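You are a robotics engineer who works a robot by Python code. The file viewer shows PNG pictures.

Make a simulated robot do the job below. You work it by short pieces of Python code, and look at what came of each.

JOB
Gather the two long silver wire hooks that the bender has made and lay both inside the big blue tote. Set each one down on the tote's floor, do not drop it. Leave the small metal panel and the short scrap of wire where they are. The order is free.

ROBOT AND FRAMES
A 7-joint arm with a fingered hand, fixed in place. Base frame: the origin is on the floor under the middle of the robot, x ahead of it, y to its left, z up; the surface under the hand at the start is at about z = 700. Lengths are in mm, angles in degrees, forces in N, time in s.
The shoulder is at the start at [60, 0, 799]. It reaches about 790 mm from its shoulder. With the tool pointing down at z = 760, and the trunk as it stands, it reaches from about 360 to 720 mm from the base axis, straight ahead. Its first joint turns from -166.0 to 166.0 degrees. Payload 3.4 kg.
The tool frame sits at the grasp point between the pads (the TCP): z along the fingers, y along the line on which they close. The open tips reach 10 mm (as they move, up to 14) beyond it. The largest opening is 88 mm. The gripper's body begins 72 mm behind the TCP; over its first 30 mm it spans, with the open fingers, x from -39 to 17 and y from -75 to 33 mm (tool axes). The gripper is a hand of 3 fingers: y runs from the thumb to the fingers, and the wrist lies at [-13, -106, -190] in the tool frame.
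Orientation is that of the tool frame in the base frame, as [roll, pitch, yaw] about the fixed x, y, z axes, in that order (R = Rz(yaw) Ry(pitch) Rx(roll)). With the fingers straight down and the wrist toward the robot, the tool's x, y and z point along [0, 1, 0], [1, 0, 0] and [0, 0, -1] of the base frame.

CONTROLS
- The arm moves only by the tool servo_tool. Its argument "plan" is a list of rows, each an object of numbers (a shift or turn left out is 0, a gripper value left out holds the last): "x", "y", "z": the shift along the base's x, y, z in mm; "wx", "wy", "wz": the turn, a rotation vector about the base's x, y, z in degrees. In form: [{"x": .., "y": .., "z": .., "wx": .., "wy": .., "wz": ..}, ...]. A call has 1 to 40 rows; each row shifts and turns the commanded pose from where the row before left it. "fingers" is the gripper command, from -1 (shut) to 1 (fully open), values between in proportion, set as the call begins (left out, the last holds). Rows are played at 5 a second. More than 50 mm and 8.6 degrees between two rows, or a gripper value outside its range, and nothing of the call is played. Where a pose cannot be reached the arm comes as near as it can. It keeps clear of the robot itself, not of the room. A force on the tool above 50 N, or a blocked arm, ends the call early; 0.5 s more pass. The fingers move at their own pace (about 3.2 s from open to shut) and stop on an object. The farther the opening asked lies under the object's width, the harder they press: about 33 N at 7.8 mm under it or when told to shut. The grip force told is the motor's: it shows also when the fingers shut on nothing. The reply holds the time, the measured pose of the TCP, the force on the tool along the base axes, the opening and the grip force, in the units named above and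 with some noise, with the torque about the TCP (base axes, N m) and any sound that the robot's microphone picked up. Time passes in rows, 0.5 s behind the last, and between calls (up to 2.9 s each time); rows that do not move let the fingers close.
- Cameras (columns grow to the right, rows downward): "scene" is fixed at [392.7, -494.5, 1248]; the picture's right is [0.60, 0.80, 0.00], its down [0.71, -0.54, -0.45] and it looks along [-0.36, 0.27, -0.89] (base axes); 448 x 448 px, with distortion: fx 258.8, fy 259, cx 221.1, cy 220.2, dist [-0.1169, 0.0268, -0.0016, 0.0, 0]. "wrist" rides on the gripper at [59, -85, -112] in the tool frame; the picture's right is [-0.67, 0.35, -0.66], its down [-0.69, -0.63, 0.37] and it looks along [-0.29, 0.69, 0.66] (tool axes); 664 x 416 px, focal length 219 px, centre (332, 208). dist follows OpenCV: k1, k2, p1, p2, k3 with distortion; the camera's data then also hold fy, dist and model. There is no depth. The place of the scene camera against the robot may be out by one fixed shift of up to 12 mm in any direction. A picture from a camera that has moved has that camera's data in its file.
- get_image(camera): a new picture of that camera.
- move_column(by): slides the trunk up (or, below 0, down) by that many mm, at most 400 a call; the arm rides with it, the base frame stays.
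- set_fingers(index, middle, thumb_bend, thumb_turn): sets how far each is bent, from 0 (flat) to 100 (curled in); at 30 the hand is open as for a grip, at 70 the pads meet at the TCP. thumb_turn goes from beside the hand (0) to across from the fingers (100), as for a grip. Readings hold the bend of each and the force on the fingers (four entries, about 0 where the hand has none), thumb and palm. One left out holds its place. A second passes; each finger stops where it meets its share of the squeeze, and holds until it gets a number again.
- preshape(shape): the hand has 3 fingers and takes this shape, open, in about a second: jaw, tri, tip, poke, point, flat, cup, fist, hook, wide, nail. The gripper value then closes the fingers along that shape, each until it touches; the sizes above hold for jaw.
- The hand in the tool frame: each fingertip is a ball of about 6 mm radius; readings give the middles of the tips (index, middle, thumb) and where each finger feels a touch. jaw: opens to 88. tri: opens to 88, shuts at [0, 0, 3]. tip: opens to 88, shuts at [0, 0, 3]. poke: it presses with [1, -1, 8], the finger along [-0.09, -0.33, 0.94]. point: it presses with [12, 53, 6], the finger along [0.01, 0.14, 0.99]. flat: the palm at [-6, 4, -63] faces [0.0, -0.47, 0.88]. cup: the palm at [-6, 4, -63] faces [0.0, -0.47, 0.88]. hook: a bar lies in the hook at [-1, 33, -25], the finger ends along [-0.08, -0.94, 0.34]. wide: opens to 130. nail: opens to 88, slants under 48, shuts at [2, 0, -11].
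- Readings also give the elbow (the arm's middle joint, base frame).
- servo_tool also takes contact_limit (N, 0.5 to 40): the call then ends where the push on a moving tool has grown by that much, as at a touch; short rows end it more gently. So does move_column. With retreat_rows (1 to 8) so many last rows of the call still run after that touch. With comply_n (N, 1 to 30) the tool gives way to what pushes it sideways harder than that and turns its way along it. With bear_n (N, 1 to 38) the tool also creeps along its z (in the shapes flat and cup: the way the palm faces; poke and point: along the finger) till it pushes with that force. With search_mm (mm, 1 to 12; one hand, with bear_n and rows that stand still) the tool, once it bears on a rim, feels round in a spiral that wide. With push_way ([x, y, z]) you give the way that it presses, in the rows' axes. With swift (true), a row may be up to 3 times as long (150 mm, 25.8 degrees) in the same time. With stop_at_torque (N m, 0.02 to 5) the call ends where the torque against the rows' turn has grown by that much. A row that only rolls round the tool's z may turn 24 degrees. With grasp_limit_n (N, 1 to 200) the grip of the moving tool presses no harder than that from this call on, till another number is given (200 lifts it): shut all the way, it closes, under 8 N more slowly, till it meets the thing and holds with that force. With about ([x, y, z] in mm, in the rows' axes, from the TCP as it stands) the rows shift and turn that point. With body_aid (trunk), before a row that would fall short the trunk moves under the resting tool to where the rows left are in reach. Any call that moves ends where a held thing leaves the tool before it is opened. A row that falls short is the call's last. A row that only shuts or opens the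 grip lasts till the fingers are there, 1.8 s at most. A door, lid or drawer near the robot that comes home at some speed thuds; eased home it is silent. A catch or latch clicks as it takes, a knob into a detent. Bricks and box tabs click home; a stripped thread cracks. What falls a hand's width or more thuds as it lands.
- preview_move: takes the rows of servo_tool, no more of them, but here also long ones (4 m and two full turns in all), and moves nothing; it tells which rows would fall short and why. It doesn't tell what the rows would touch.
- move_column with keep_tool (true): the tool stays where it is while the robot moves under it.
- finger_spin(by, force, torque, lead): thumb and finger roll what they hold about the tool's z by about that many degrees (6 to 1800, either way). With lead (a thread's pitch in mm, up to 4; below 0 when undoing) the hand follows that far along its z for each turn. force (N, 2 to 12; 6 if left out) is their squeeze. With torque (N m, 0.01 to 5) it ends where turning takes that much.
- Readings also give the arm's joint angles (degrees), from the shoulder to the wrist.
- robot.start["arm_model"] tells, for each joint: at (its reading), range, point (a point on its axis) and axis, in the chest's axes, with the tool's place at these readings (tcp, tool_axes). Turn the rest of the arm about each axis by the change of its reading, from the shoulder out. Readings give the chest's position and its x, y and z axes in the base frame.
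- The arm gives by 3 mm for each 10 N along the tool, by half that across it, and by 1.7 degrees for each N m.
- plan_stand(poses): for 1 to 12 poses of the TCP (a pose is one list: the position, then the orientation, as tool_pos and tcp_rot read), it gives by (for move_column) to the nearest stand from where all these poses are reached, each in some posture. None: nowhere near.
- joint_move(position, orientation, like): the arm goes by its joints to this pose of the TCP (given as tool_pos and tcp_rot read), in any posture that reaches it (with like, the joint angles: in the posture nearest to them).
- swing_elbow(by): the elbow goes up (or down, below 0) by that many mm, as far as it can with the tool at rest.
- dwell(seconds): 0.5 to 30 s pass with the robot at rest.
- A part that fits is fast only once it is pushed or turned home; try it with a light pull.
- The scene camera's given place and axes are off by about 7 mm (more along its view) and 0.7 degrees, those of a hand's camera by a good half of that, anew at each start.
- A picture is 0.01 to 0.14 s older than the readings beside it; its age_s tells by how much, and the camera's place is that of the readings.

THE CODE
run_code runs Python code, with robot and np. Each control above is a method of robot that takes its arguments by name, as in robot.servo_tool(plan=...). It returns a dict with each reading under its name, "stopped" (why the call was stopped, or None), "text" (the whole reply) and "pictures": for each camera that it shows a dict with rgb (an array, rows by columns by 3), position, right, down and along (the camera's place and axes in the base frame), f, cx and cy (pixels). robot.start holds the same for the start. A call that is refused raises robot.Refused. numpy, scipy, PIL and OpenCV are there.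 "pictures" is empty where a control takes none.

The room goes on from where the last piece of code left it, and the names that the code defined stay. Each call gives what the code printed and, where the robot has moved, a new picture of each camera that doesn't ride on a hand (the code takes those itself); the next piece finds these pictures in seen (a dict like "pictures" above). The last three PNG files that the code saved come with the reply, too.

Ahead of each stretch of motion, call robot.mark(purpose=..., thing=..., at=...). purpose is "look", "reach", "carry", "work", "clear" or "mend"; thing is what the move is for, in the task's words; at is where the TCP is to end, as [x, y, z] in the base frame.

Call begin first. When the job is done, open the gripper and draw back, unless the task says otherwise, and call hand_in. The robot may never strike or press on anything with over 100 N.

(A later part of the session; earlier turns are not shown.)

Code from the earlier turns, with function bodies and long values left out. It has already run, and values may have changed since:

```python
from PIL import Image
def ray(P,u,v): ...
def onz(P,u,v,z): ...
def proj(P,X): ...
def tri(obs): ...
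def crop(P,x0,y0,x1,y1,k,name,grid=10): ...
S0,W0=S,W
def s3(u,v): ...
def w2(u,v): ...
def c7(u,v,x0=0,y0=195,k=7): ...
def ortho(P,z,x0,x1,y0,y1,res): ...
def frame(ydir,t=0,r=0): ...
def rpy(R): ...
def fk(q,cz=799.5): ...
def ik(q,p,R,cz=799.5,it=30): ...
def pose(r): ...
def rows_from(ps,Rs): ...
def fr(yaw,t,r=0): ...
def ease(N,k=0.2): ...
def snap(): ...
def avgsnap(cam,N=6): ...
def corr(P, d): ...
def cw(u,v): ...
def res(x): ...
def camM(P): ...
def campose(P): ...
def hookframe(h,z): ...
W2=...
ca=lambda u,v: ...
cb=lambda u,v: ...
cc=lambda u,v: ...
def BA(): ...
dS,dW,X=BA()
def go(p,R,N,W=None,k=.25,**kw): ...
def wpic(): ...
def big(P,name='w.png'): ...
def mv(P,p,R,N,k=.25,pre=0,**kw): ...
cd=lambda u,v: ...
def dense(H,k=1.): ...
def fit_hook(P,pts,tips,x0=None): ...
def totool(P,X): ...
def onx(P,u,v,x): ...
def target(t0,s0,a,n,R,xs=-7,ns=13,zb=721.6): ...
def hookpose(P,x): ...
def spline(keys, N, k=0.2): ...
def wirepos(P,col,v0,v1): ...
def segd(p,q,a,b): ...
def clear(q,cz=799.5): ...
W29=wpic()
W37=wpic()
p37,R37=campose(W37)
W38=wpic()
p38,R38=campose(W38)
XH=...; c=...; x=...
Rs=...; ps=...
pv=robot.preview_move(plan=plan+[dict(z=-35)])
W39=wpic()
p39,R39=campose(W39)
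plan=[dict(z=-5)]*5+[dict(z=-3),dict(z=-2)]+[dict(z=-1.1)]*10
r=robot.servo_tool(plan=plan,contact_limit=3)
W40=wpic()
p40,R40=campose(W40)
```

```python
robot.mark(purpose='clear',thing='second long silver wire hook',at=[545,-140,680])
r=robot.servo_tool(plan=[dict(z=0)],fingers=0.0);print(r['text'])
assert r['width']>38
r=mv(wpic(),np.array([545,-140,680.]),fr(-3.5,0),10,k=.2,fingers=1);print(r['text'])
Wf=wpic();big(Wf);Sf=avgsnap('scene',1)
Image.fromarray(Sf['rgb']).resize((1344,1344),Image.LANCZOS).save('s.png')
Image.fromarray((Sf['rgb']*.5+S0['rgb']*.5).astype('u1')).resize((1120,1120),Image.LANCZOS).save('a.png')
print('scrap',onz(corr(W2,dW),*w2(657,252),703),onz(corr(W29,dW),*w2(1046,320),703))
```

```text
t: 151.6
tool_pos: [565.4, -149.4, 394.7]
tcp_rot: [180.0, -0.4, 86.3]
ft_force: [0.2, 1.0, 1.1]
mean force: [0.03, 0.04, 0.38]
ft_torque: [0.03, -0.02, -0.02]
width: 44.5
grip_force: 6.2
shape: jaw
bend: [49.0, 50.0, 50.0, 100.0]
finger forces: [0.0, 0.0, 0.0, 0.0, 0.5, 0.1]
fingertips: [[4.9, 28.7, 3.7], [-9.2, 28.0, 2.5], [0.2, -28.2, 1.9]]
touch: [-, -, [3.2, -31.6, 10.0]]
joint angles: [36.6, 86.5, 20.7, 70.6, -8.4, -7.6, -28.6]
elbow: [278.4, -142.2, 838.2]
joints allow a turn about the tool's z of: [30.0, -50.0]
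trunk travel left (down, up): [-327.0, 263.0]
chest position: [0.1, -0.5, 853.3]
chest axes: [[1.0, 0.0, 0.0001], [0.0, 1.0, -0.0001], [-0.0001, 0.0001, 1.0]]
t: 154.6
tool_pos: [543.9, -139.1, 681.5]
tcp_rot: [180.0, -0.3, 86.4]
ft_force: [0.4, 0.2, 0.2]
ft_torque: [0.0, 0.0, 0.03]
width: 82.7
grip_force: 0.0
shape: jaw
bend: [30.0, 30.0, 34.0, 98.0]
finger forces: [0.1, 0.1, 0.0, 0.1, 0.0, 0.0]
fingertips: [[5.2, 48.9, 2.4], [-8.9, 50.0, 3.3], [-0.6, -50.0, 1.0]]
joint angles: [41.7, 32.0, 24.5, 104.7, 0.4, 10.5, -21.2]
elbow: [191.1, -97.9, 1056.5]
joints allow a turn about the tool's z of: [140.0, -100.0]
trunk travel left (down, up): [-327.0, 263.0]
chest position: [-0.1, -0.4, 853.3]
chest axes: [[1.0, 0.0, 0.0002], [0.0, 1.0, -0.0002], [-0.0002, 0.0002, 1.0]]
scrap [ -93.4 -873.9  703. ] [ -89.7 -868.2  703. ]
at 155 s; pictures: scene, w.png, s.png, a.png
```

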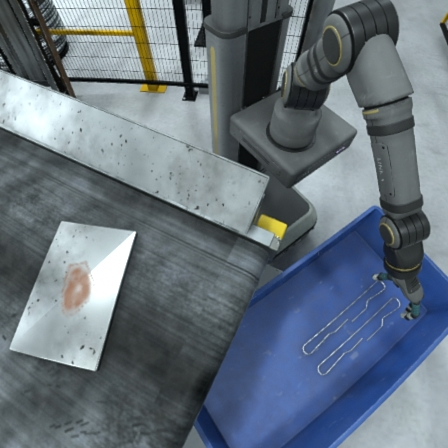

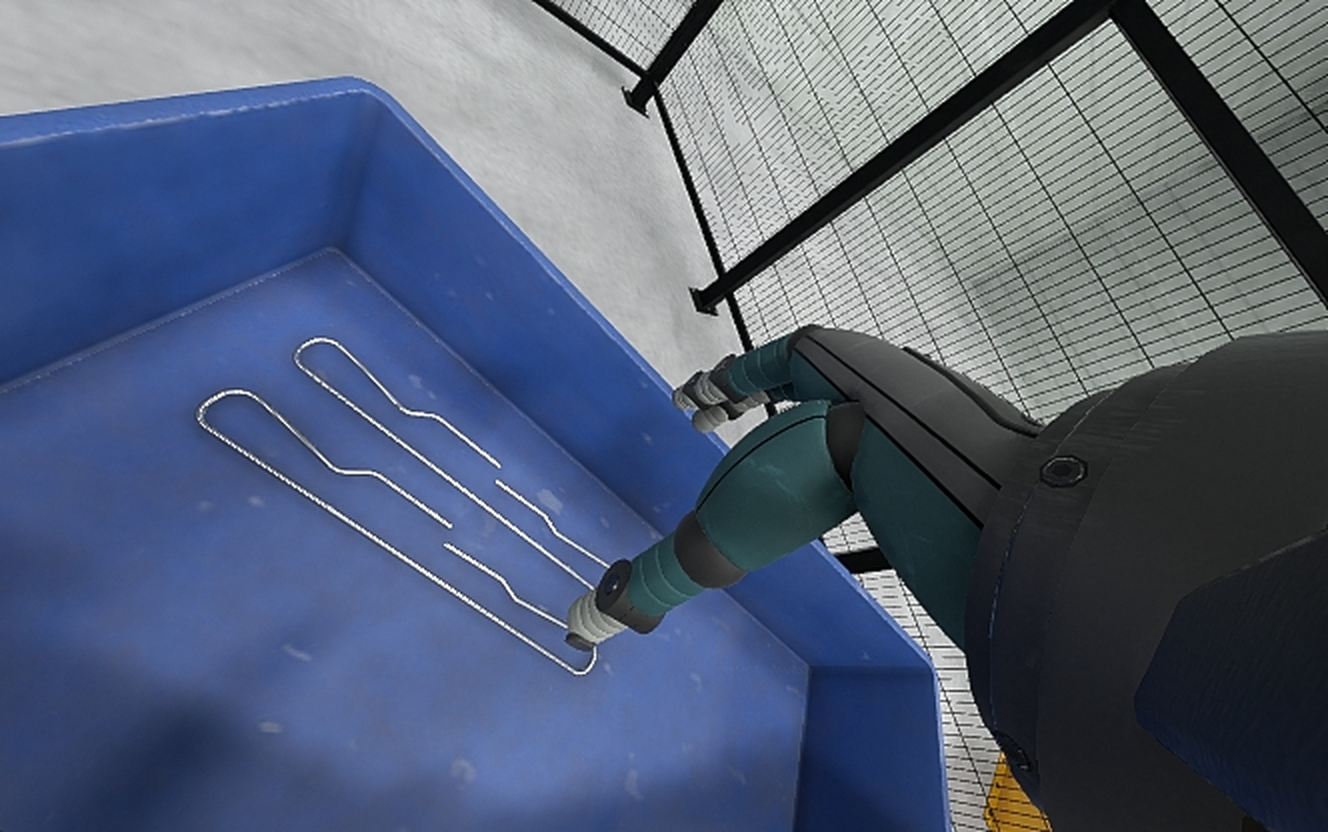

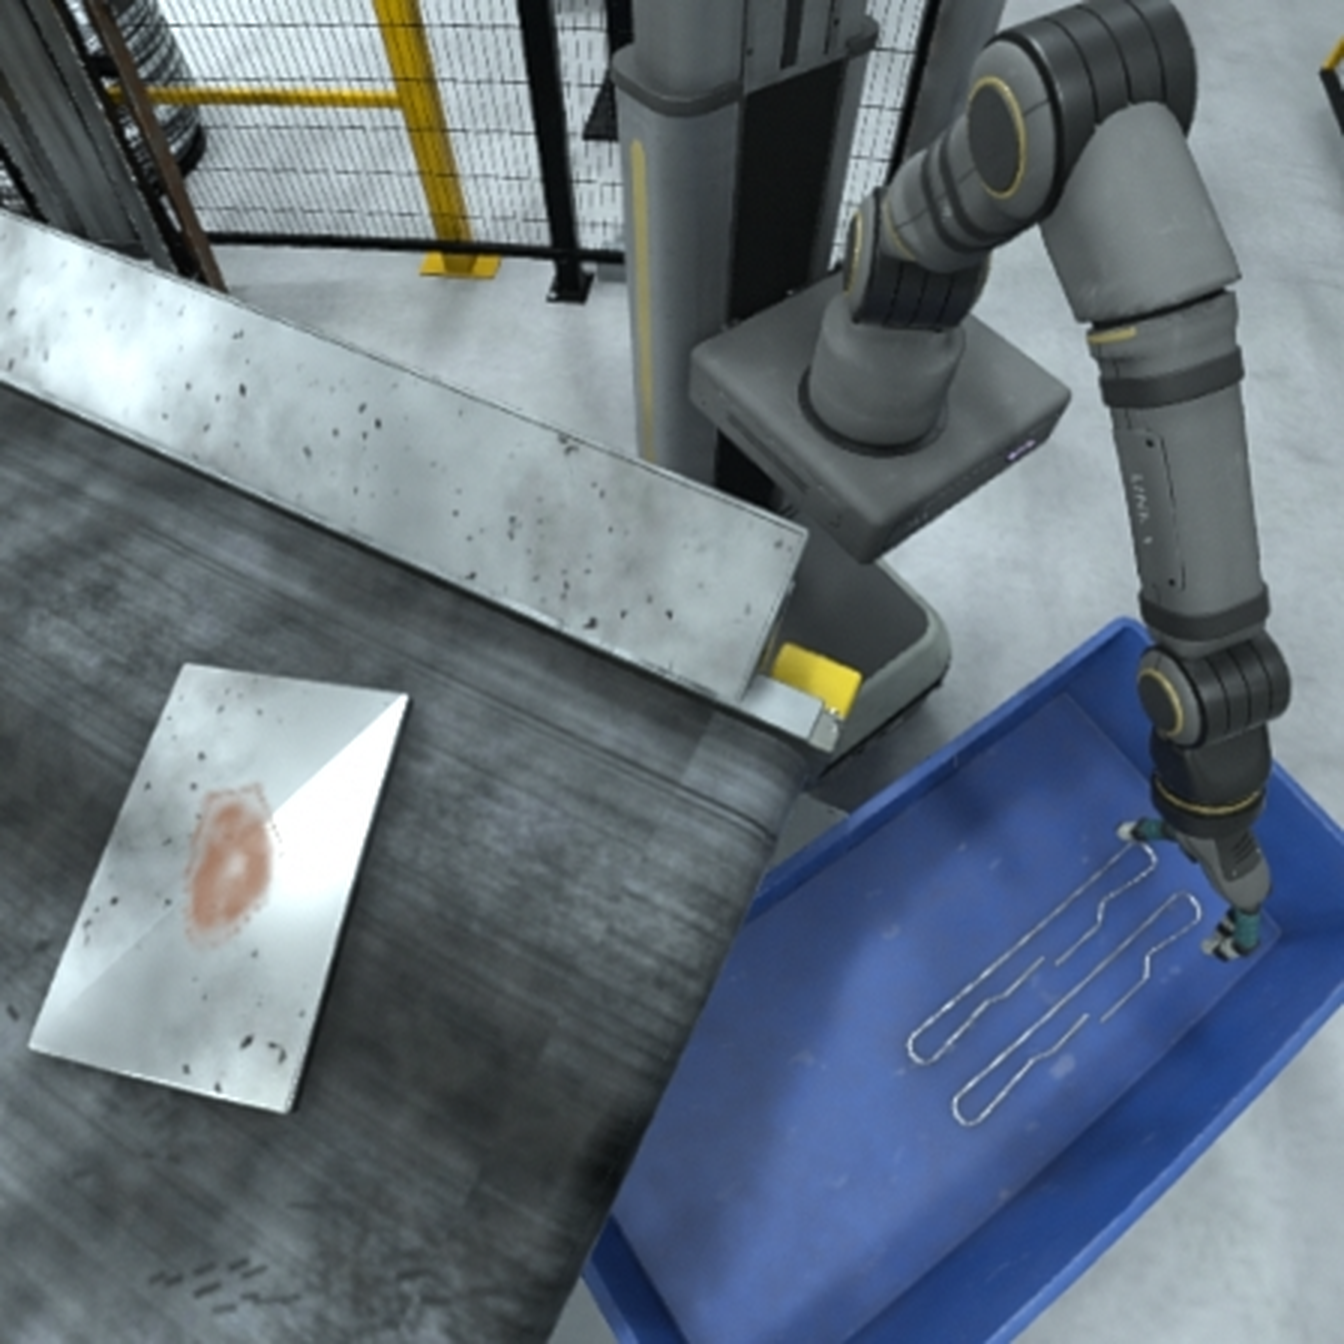

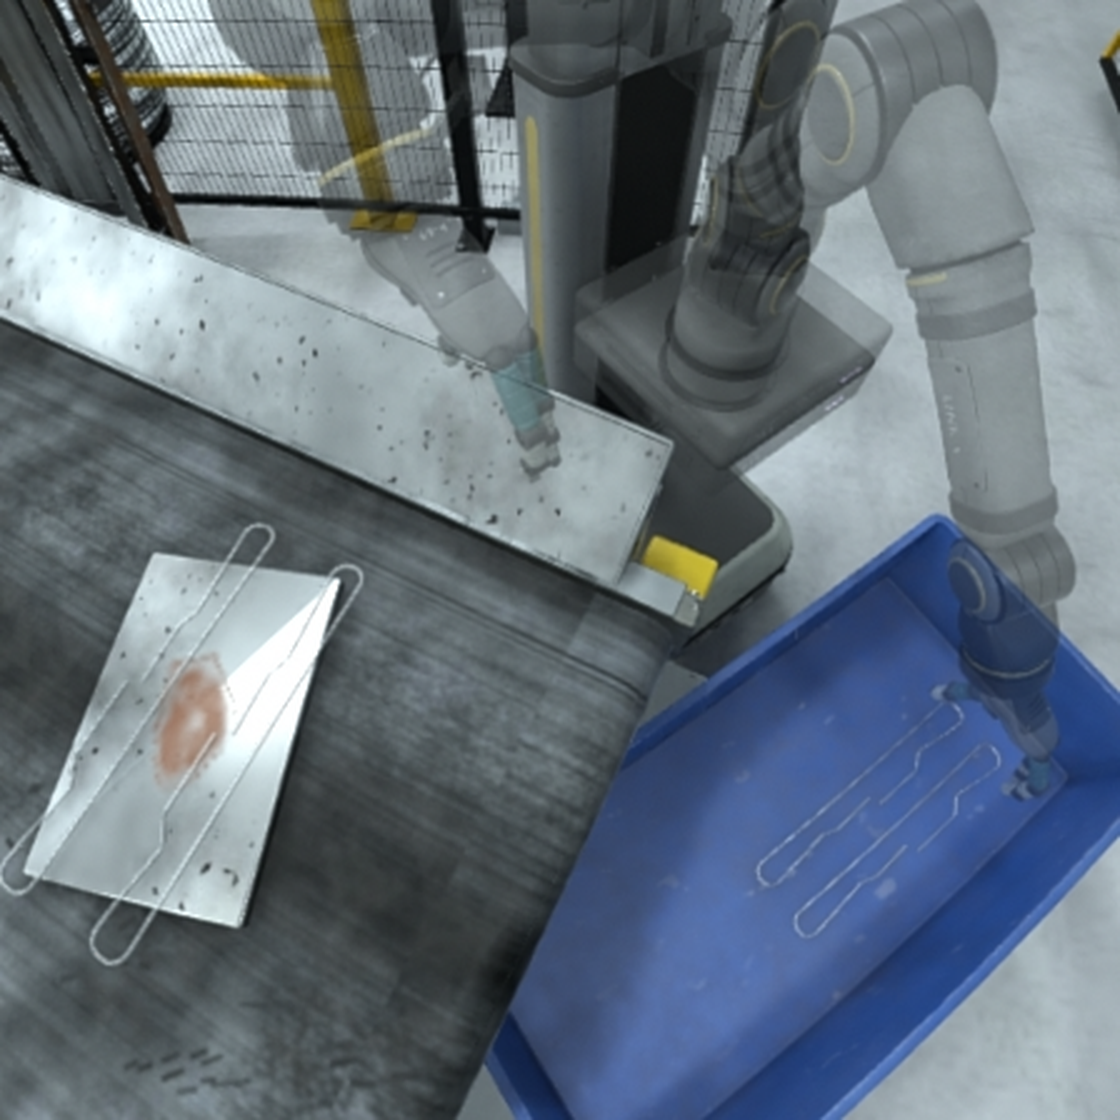

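Request:
hand_in()

```text
Handed in.
```

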